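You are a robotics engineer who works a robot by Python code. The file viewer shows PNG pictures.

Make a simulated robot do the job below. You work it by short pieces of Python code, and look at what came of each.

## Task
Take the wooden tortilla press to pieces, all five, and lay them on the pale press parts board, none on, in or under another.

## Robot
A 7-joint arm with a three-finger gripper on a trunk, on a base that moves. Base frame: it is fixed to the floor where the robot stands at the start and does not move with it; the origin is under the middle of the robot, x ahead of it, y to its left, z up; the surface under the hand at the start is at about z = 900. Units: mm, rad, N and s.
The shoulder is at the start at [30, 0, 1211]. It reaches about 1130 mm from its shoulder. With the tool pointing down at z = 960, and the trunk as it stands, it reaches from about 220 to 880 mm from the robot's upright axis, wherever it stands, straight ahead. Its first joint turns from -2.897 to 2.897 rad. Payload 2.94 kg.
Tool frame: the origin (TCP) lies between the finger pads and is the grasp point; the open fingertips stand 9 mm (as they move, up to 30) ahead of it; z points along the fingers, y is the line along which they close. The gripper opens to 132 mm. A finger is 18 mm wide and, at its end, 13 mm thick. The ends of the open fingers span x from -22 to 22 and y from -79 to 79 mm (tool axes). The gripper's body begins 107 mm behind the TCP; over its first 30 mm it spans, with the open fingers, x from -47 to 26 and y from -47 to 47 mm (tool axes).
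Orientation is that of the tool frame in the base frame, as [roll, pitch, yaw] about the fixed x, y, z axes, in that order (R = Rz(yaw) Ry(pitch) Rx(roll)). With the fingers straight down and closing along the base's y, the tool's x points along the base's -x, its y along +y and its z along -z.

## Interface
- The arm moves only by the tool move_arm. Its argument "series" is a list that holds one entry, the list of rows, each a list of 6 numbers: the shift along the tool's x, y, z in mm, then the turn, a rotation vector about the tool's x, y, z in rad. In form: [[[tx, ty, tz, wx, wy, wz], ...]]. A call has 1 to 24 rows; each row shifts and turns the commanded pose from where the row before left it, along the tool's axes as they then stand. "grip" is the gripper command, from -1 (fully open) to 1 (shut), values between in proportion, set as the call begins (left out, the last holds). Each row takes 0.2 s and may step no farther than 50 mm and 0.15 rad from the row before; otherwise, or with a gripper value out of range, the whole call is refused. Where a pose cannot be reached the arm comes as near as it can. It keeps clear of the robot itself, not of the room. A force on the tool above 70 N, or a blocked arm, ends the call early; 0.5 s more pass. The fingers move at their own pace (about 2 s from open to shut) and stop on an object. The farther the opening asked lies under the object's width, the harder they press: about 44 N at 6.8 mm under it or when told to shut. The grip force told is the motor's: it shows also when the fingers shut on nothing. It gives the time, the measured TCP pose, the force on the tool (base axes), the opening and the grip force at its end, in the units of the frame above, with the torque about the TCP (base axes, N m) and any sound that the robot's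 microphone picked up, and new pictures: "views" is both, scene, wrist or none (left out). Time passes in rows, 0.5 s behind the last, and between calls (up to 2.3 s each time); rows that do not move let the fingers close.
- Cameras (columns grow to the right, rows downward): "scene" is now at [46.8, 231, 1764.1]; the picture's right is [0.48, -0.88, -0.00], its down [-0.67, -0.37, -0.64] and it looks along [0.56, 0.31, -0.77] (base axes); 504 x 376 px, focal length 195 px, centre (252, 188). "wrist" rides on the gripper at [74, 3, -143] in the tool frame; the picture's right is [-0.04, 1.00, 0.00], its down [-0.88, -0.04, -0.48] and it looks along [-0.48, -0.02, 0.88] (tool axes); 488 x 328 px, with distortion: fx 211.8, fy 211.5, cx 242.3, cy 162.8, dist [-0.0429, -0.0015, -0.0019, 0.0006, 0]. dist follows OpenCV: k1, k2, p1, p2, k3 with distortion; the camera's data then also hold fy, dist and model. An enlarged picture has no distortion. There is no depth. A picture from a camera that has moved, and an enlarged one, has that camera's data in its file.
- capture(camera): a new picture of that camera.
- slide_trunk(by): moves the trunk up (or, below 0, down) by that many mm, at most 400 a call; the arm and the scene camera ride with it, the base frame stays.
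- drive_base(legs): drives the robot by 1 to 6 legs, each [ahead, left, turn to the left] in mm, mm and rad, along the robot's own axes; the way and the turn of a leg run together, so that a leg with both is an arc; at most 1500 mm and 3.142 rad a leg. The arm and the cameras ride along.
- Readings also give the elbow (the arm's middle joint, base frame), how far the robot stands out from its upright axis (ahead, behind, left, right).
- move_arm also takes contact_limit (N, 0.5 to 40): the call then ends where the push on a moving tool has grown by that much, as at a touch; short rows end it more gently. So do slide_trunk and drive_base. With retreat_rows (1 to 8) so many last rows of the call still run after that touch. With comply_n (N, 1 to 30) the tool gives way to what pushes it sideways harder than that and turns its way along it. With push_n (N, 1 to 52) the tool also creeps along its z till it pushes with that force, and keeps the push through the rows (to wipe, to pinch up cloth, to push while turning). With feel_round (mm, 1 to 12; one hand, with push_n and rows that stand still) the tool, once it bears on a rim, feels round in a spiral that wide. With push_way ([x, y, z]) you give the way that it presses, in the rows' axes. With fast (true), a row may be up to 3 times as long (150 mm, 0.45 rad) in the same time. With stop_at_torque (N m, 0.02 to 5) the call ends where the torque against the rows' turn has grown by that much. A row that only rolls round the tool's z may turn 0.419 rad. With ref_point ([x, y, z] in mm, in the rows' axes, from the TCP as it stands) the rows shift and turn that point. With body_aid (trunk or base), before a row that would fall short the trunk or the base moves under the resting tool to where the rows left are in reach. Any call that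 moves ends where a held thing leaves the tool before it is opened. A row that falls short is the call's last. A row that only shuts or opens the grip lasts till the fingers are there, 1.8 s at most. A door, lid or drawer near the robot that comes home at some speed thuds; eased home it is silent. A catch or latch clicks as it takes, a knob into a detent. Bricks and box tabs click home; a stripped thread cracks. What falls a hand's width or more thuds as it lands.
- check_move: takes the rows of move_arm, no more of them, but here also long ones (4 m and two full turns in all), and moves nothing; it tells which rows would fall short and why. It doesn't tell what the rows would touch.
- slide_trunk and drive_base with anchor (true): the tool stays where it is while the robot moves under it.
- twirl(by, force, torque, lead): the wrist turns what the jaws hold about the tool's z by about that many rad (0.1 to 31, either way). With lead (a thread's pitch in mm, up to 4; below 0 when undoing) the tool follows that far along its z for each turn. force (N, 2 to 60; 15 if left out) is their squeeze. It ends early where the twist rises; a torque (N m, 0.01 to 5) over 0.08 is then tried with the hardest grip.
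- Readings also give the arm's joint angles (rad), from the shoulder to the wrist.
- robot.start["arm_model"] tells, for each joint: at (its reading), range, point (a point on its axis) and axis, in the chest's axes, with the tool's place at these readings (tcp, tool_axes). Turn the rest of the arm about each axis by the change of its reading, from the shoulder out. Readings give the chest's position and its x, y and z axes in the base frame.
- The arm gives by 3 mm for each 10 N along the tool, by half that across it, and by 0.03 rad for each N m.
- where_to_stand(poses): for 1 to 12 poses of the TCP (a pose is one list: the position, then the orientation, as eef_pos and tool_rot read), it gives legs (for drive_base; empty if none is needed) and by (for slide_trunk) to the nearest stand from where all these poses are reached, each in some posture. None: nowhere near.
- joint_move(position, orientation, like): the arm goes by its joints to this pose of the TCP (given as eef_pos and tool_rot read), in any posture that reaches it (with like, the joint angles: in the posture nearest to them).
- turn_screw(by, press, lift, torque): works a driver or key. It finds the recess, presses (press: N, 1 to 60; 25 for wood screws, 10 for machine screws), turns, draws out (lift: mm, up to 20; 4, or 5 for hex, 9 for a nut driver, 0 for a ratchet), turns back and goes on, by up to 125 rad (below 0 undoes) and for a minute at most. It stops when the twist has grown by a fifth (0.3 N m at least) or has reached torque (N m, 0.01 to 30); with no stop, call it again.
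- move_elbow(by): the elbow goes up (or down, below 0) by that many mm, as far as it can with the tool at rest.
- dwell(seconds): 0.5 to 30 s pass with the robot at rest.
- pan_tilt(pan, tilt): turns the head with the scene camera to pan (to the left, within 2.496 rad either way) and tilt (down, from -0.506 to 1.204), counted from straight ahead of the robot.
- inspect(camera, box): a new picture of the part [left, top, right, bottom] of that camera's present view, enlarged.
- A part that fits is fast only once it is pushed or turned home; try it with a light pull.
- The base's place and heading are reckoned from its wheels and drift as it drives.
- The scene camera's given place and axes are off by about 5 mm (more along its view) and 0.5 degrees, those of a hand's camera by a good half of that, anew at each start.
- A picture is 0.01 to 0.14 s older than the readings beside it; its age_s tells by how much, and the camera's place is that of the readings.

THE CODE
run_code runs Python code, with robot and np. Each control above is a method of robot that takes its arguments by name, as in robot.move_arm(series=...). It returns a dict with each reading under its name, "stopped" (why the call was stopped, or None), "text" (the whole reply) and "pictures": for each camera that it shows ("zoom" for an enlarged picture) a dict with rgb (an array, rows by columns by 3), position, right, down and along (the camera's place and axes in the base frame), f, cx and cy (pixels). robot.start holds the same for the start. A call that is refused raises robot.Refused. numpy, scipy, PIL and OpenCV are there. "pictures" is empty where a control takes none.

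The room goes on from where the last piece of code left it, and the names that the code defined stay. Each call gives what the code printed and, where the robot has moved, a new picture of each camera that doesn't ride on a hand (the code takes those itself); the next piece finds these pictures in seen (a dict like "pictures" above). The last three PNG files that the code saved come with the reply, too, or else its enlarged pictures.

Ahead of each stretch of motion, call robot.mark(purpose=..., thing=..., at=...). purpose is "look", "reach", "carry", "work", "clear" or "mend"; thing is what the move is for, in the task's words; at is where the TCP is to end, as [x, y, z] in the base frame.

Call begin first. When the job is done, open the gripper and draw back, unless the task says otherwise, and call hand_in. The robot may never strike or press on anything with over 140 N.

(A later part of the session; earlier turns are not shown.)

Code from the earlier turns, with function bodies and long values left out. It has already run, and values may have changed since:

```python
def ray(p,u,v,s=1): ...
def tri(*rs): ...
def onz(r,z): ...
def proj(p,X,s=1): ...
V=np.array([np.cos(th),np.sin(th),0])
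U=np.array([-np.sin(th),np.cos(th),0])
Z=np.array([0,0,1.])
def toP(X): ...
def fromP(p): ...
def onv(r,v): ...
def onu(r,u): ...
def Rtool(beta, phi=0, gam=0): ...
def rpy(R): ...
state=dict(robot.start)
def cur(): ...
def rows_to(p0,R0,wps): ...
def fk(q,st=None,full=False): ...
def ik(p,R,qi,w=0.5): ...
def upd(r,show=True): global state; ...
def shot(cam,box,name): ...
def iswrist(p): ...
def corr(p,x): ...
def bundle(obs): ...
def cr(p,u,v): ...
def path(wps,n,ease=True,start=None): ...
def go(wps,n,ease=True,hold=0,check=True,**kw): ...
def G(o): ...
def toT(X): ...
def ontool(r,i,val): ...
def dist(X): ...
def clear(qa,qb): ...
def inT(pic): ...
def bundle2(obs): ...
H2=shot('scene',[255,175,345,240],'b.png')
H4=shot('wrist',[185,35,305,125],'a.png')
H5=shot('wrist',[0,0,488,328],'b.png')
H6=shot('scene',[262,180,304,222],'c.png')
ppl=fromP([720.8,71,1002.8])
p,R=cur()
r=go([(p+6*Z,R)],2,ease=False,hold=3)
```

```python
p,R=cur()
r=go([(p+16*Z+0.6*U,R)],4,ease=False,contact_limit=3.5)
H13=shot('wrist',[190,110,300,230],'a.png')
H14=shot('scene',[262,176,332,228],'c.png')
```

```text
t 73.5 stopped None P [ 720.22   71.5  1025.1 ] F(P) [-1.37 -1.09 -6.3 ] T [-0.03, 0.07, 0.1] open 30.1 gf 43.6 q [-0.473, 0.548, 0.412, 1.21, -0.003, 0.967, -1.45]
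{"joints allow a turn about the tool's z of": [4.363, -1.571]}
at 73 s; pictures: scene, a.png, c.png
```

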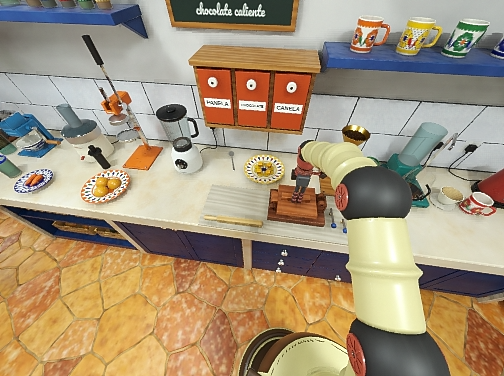

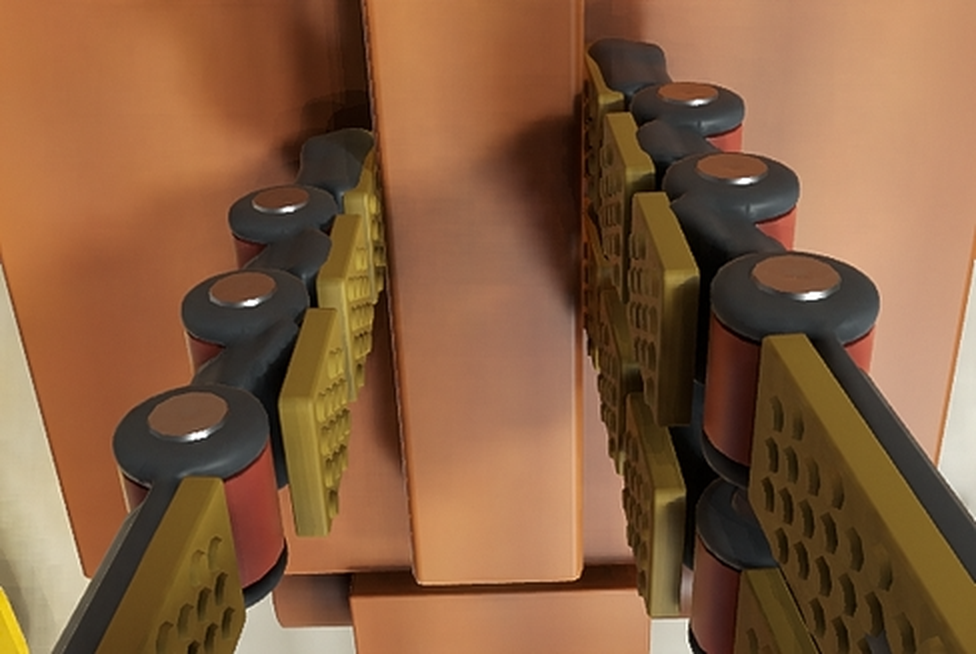

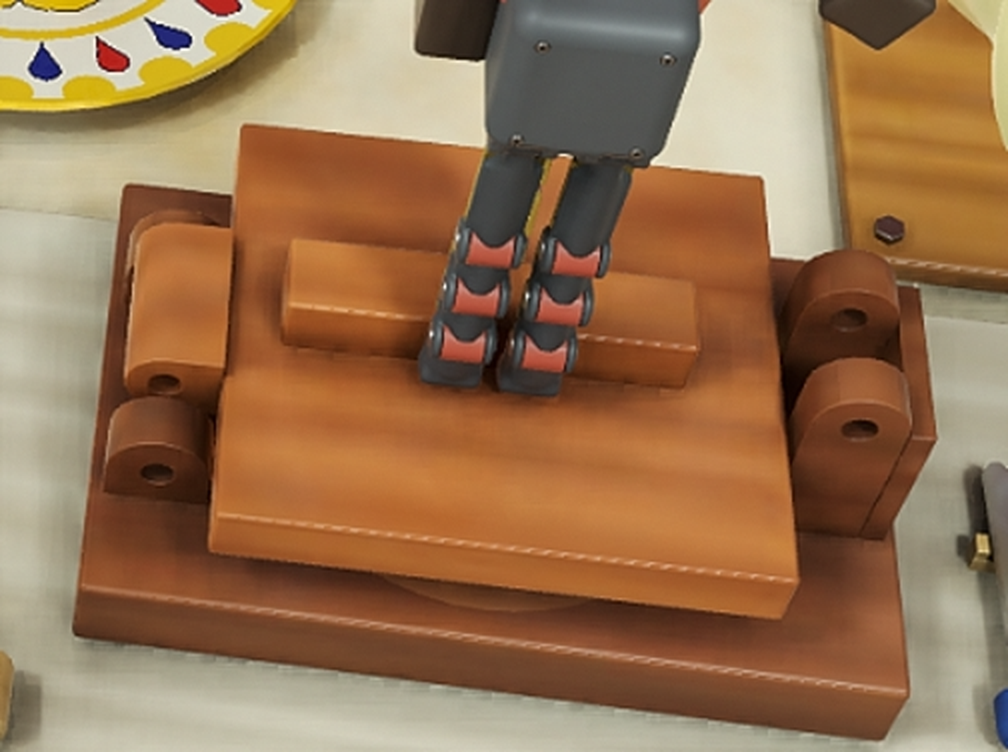

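```python
p,R=cur()
layP=fromP([717,362,968])
wps=[(fromP([720.3,73,1043]),R),(fromP([720,100,1049]),R),(fromP([718,290,1046]),R),(fromP([717,350,1020]),R),(layP+10*Z,R)]
for x,_ in path(wps,24):print(toP(x).round(),end=' ')
robot.mark(purpose='carry',thing="the press's top plate",at=[float(x) for x in layP])
r=go(wps,24)
I0=shot('wrist',[0,0,488,328],'a.png')
I1=shot('scene',[190,165,310,250],'b.png')
```

```text
[ 720.   72. 1033.] [ 720.   73. 1041.] [ 720.   76. 1045.] [ 720.   90. 1048.] [ 720.  105. 1049.] [ 720.  119. 1049.] [ 720.  136. 1049.] [ 719.  153. 1049.] [ 719.  171. 1049.] [ 719.  190. 1048.] [ 719.  209. 1048.] [ 719.  228. 1048.] [ 719.  247. 1047.] [ 718.  265. 1047.] [ 718.  283. 1046.] [ 718.  301. 1045.] [ 717.  319. 1039.] [ 717.  335. 1032.] [ 717.  347. 1024.] [ 717.  353. 1015.] [ 717.  357. 1005.] [717. 360. 995.] [717. 362. 985.] [717. 362. 978.] t 78.8 stopped None P [717.16 361.46 981.1 ] F(P) [-0.4  -0.49 -6.9 ] T [0.01, 0.03, 0.01] open 30.1 gf 43.7 q [-0.852, 0.843, 0.305, 0.915, -0.003, 1.066, -1.068]
{"joints allow a turn about the tool's z of": [4.014, -1.92]}
at 79 s; pictures: scene, a.png, b.png
```

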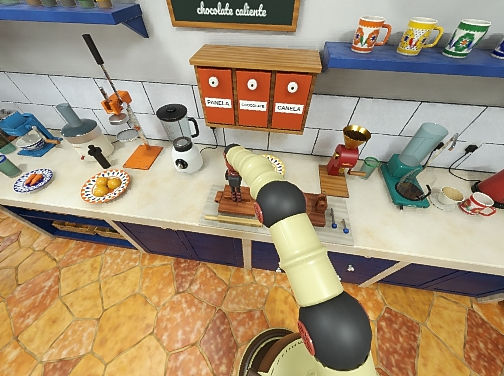

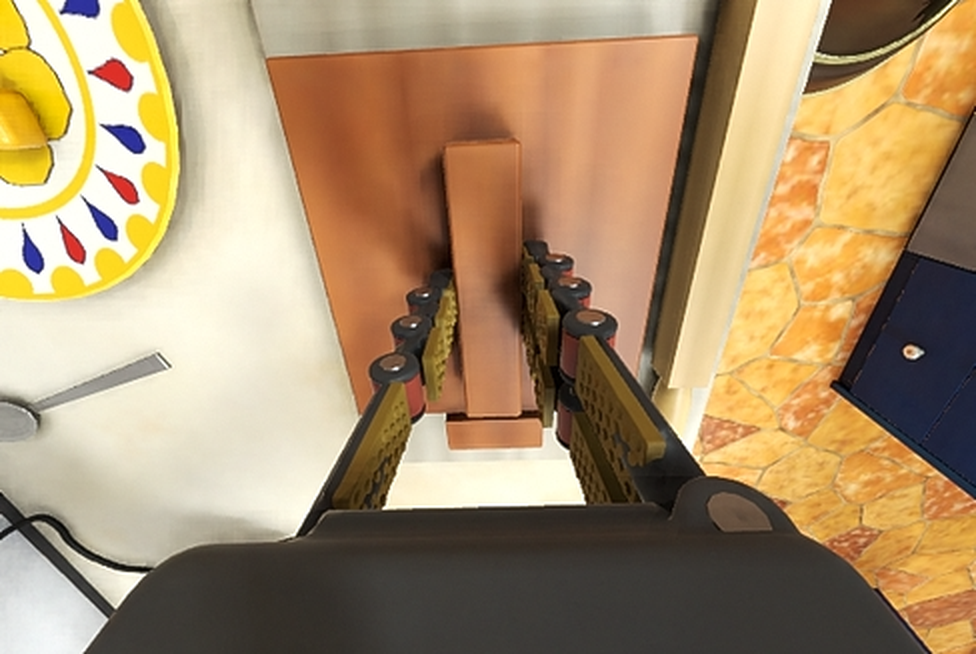

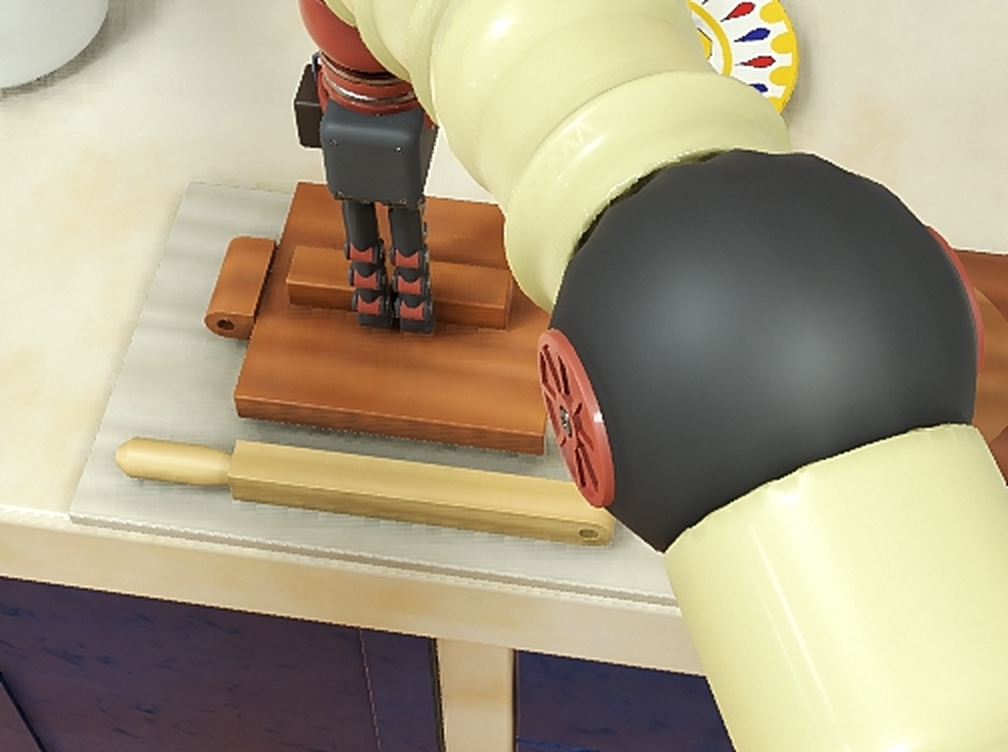

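```python
zt=970.8+toP(state['eef_pos'])[2]-1004
print('plate',toP(onz(cr(I0,267,59),zt)),toP(onz(cr(I0,698,37),zt)))
print('board back',toP(onz(cr(I0,251,3),912.3)),'lever back',toP(onz(cr(I0,720,20),912.3)))
p,R=cur()
r=go([(p-18*Z,R)],5,ease=False,contact_limit=6)
```

```text
plate [801.95 263.21 947.9 ] [635.9  264.04 947.9 ]
board back [819.8  237.65 912.3 ] lever back [611.27 253.41 912.3 ]
t 80.5 stopped stopped in row 5: the force on the tool changed by as much as was asked; the commanded pose now lies on the row's line, as far along as the tool got P [718.25 360.95 968.2 ] F(P) [-1.28  0.58 -3.  ] T [0.14, 0.15, 0.05] open 30.1 gf 44.5 q [-0.85, 0.859, 0.309, 0.909, -0.003, 1.052, -1.07]
{"joints allow a turn about the tool's z of": [4.014, -1.92], 'stopped in row 5': "the force on the tool changed by as much as was asked; the commanded pose now lies on the row's line, as far along as the tool got"}
at 81 s; pictures: scene
```

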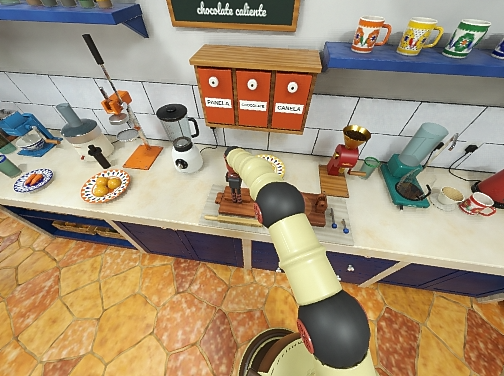

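```python
p,R=cur();end=fromP([640,60,1160])
robot.mark(purpose='clear',thing="the press's top plate",at=[float(x) for x in end])
r=upd(robot.move_arm(series=[[[0]*6]],grip=G(50)))
p,R=cur()
r=go([(p+50*Z,R),(fromP([695,300,1100]),R),(end,R)],14,grip=-1)
J0=shot('scene',[190,165,365,260],'a.png')
J1=shot('scene',[192,175,282,242],'b.png')
J2=shot('scene',[262,178,358,250],'c.png')
```

```text
t 81.5 stopped None P [717.86 360.46 968.3 ] F(P) [-0.26 -0.12  0.1 ] T [-0.03, -0.02, 0.0] open 50.6 gf 0.1 q [-0.85, 0.862, 0.307, 0.906, -0.003, 1.056, -1.07]
{'mean force': [-0.44, 0.21, -1.42], "joints allow a turn about the tool's z of": [4.014, -1.92]}
t 84.9 stopped None P [ 638.18   63.11 1160.2 ] F(P) [-0.38  0.14 -0.3 ] T [-0.02, 0.0, -0.03] open 131.9 gf 0.0 q [-0.473, 0.248, 0.391, 1.405, 0.002, 1.093, -1.452]
{"joints allow a turn about the tool's z of": [4.363, -1.571]}
at 85 s; pictures: scene, a.png, b.png, c.png
```

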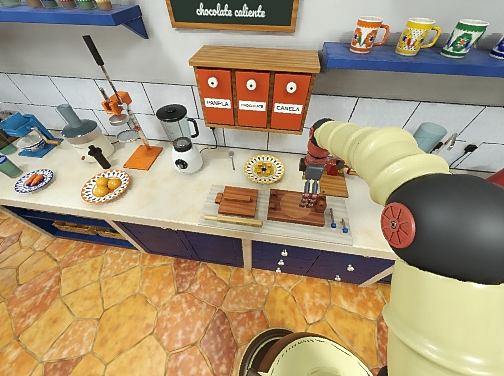

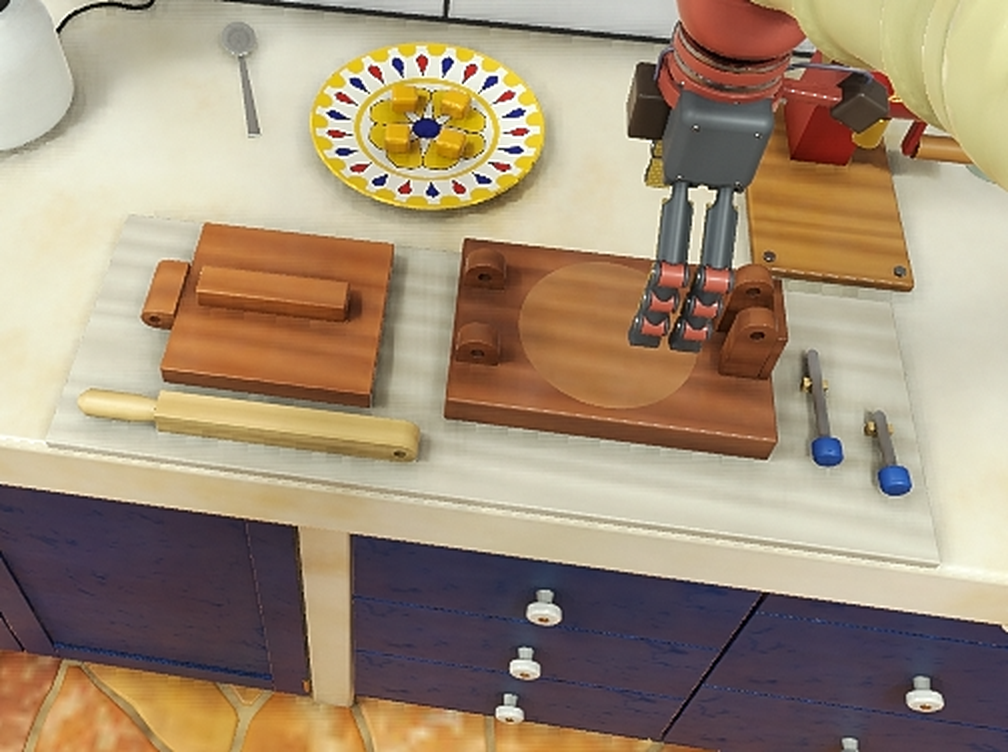

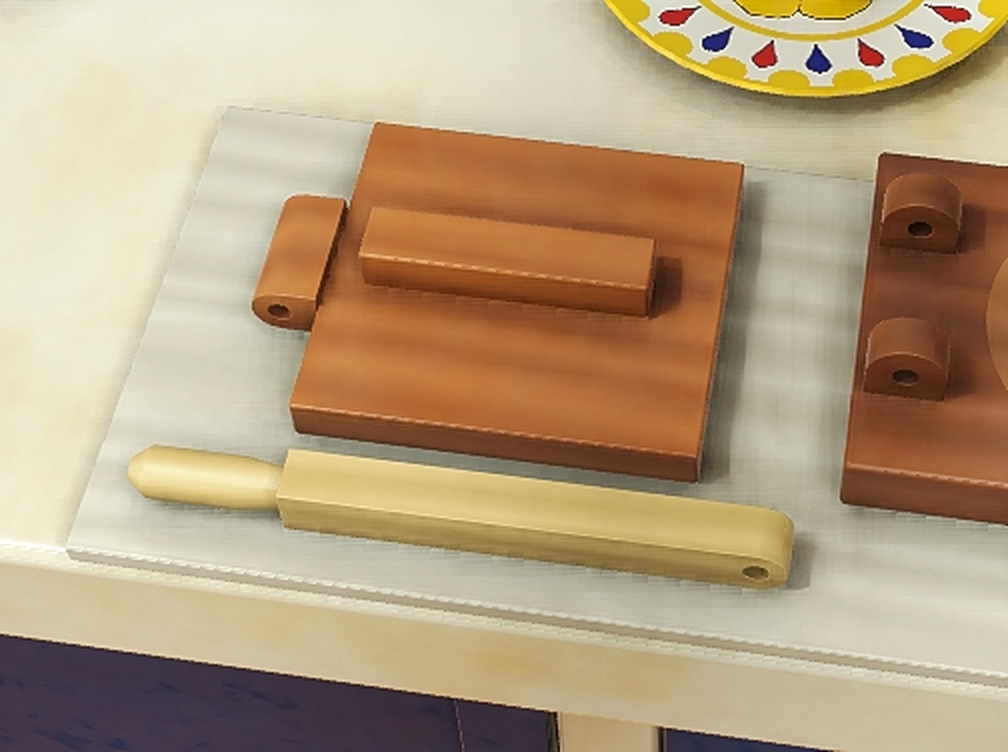

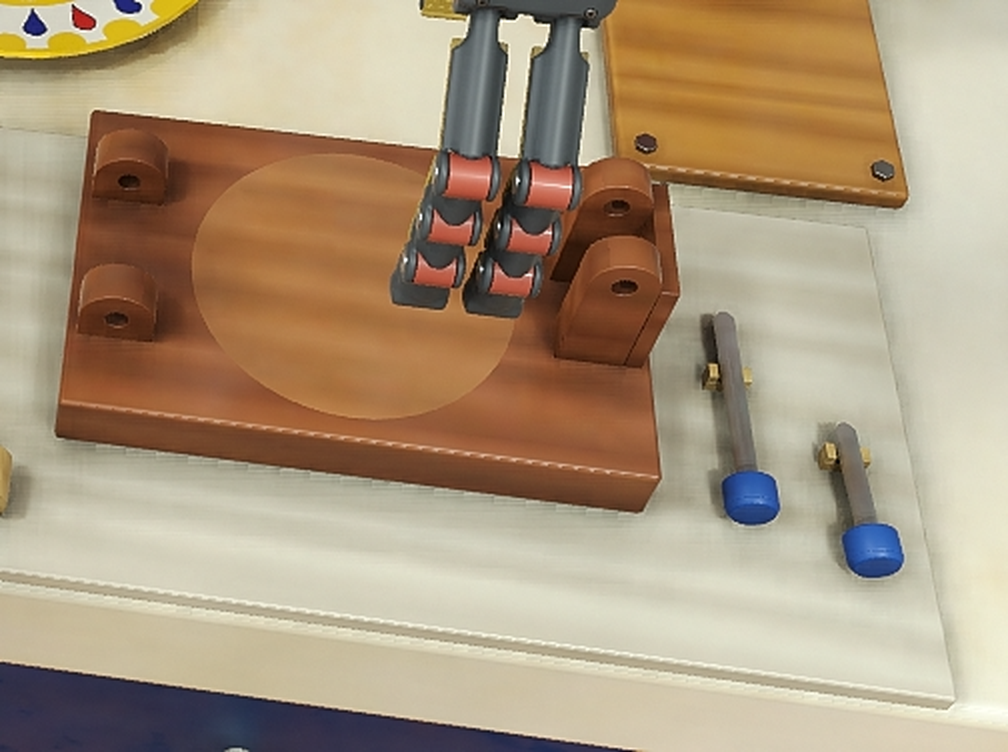

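Request:
hand_in()

```text
Handed in.
```

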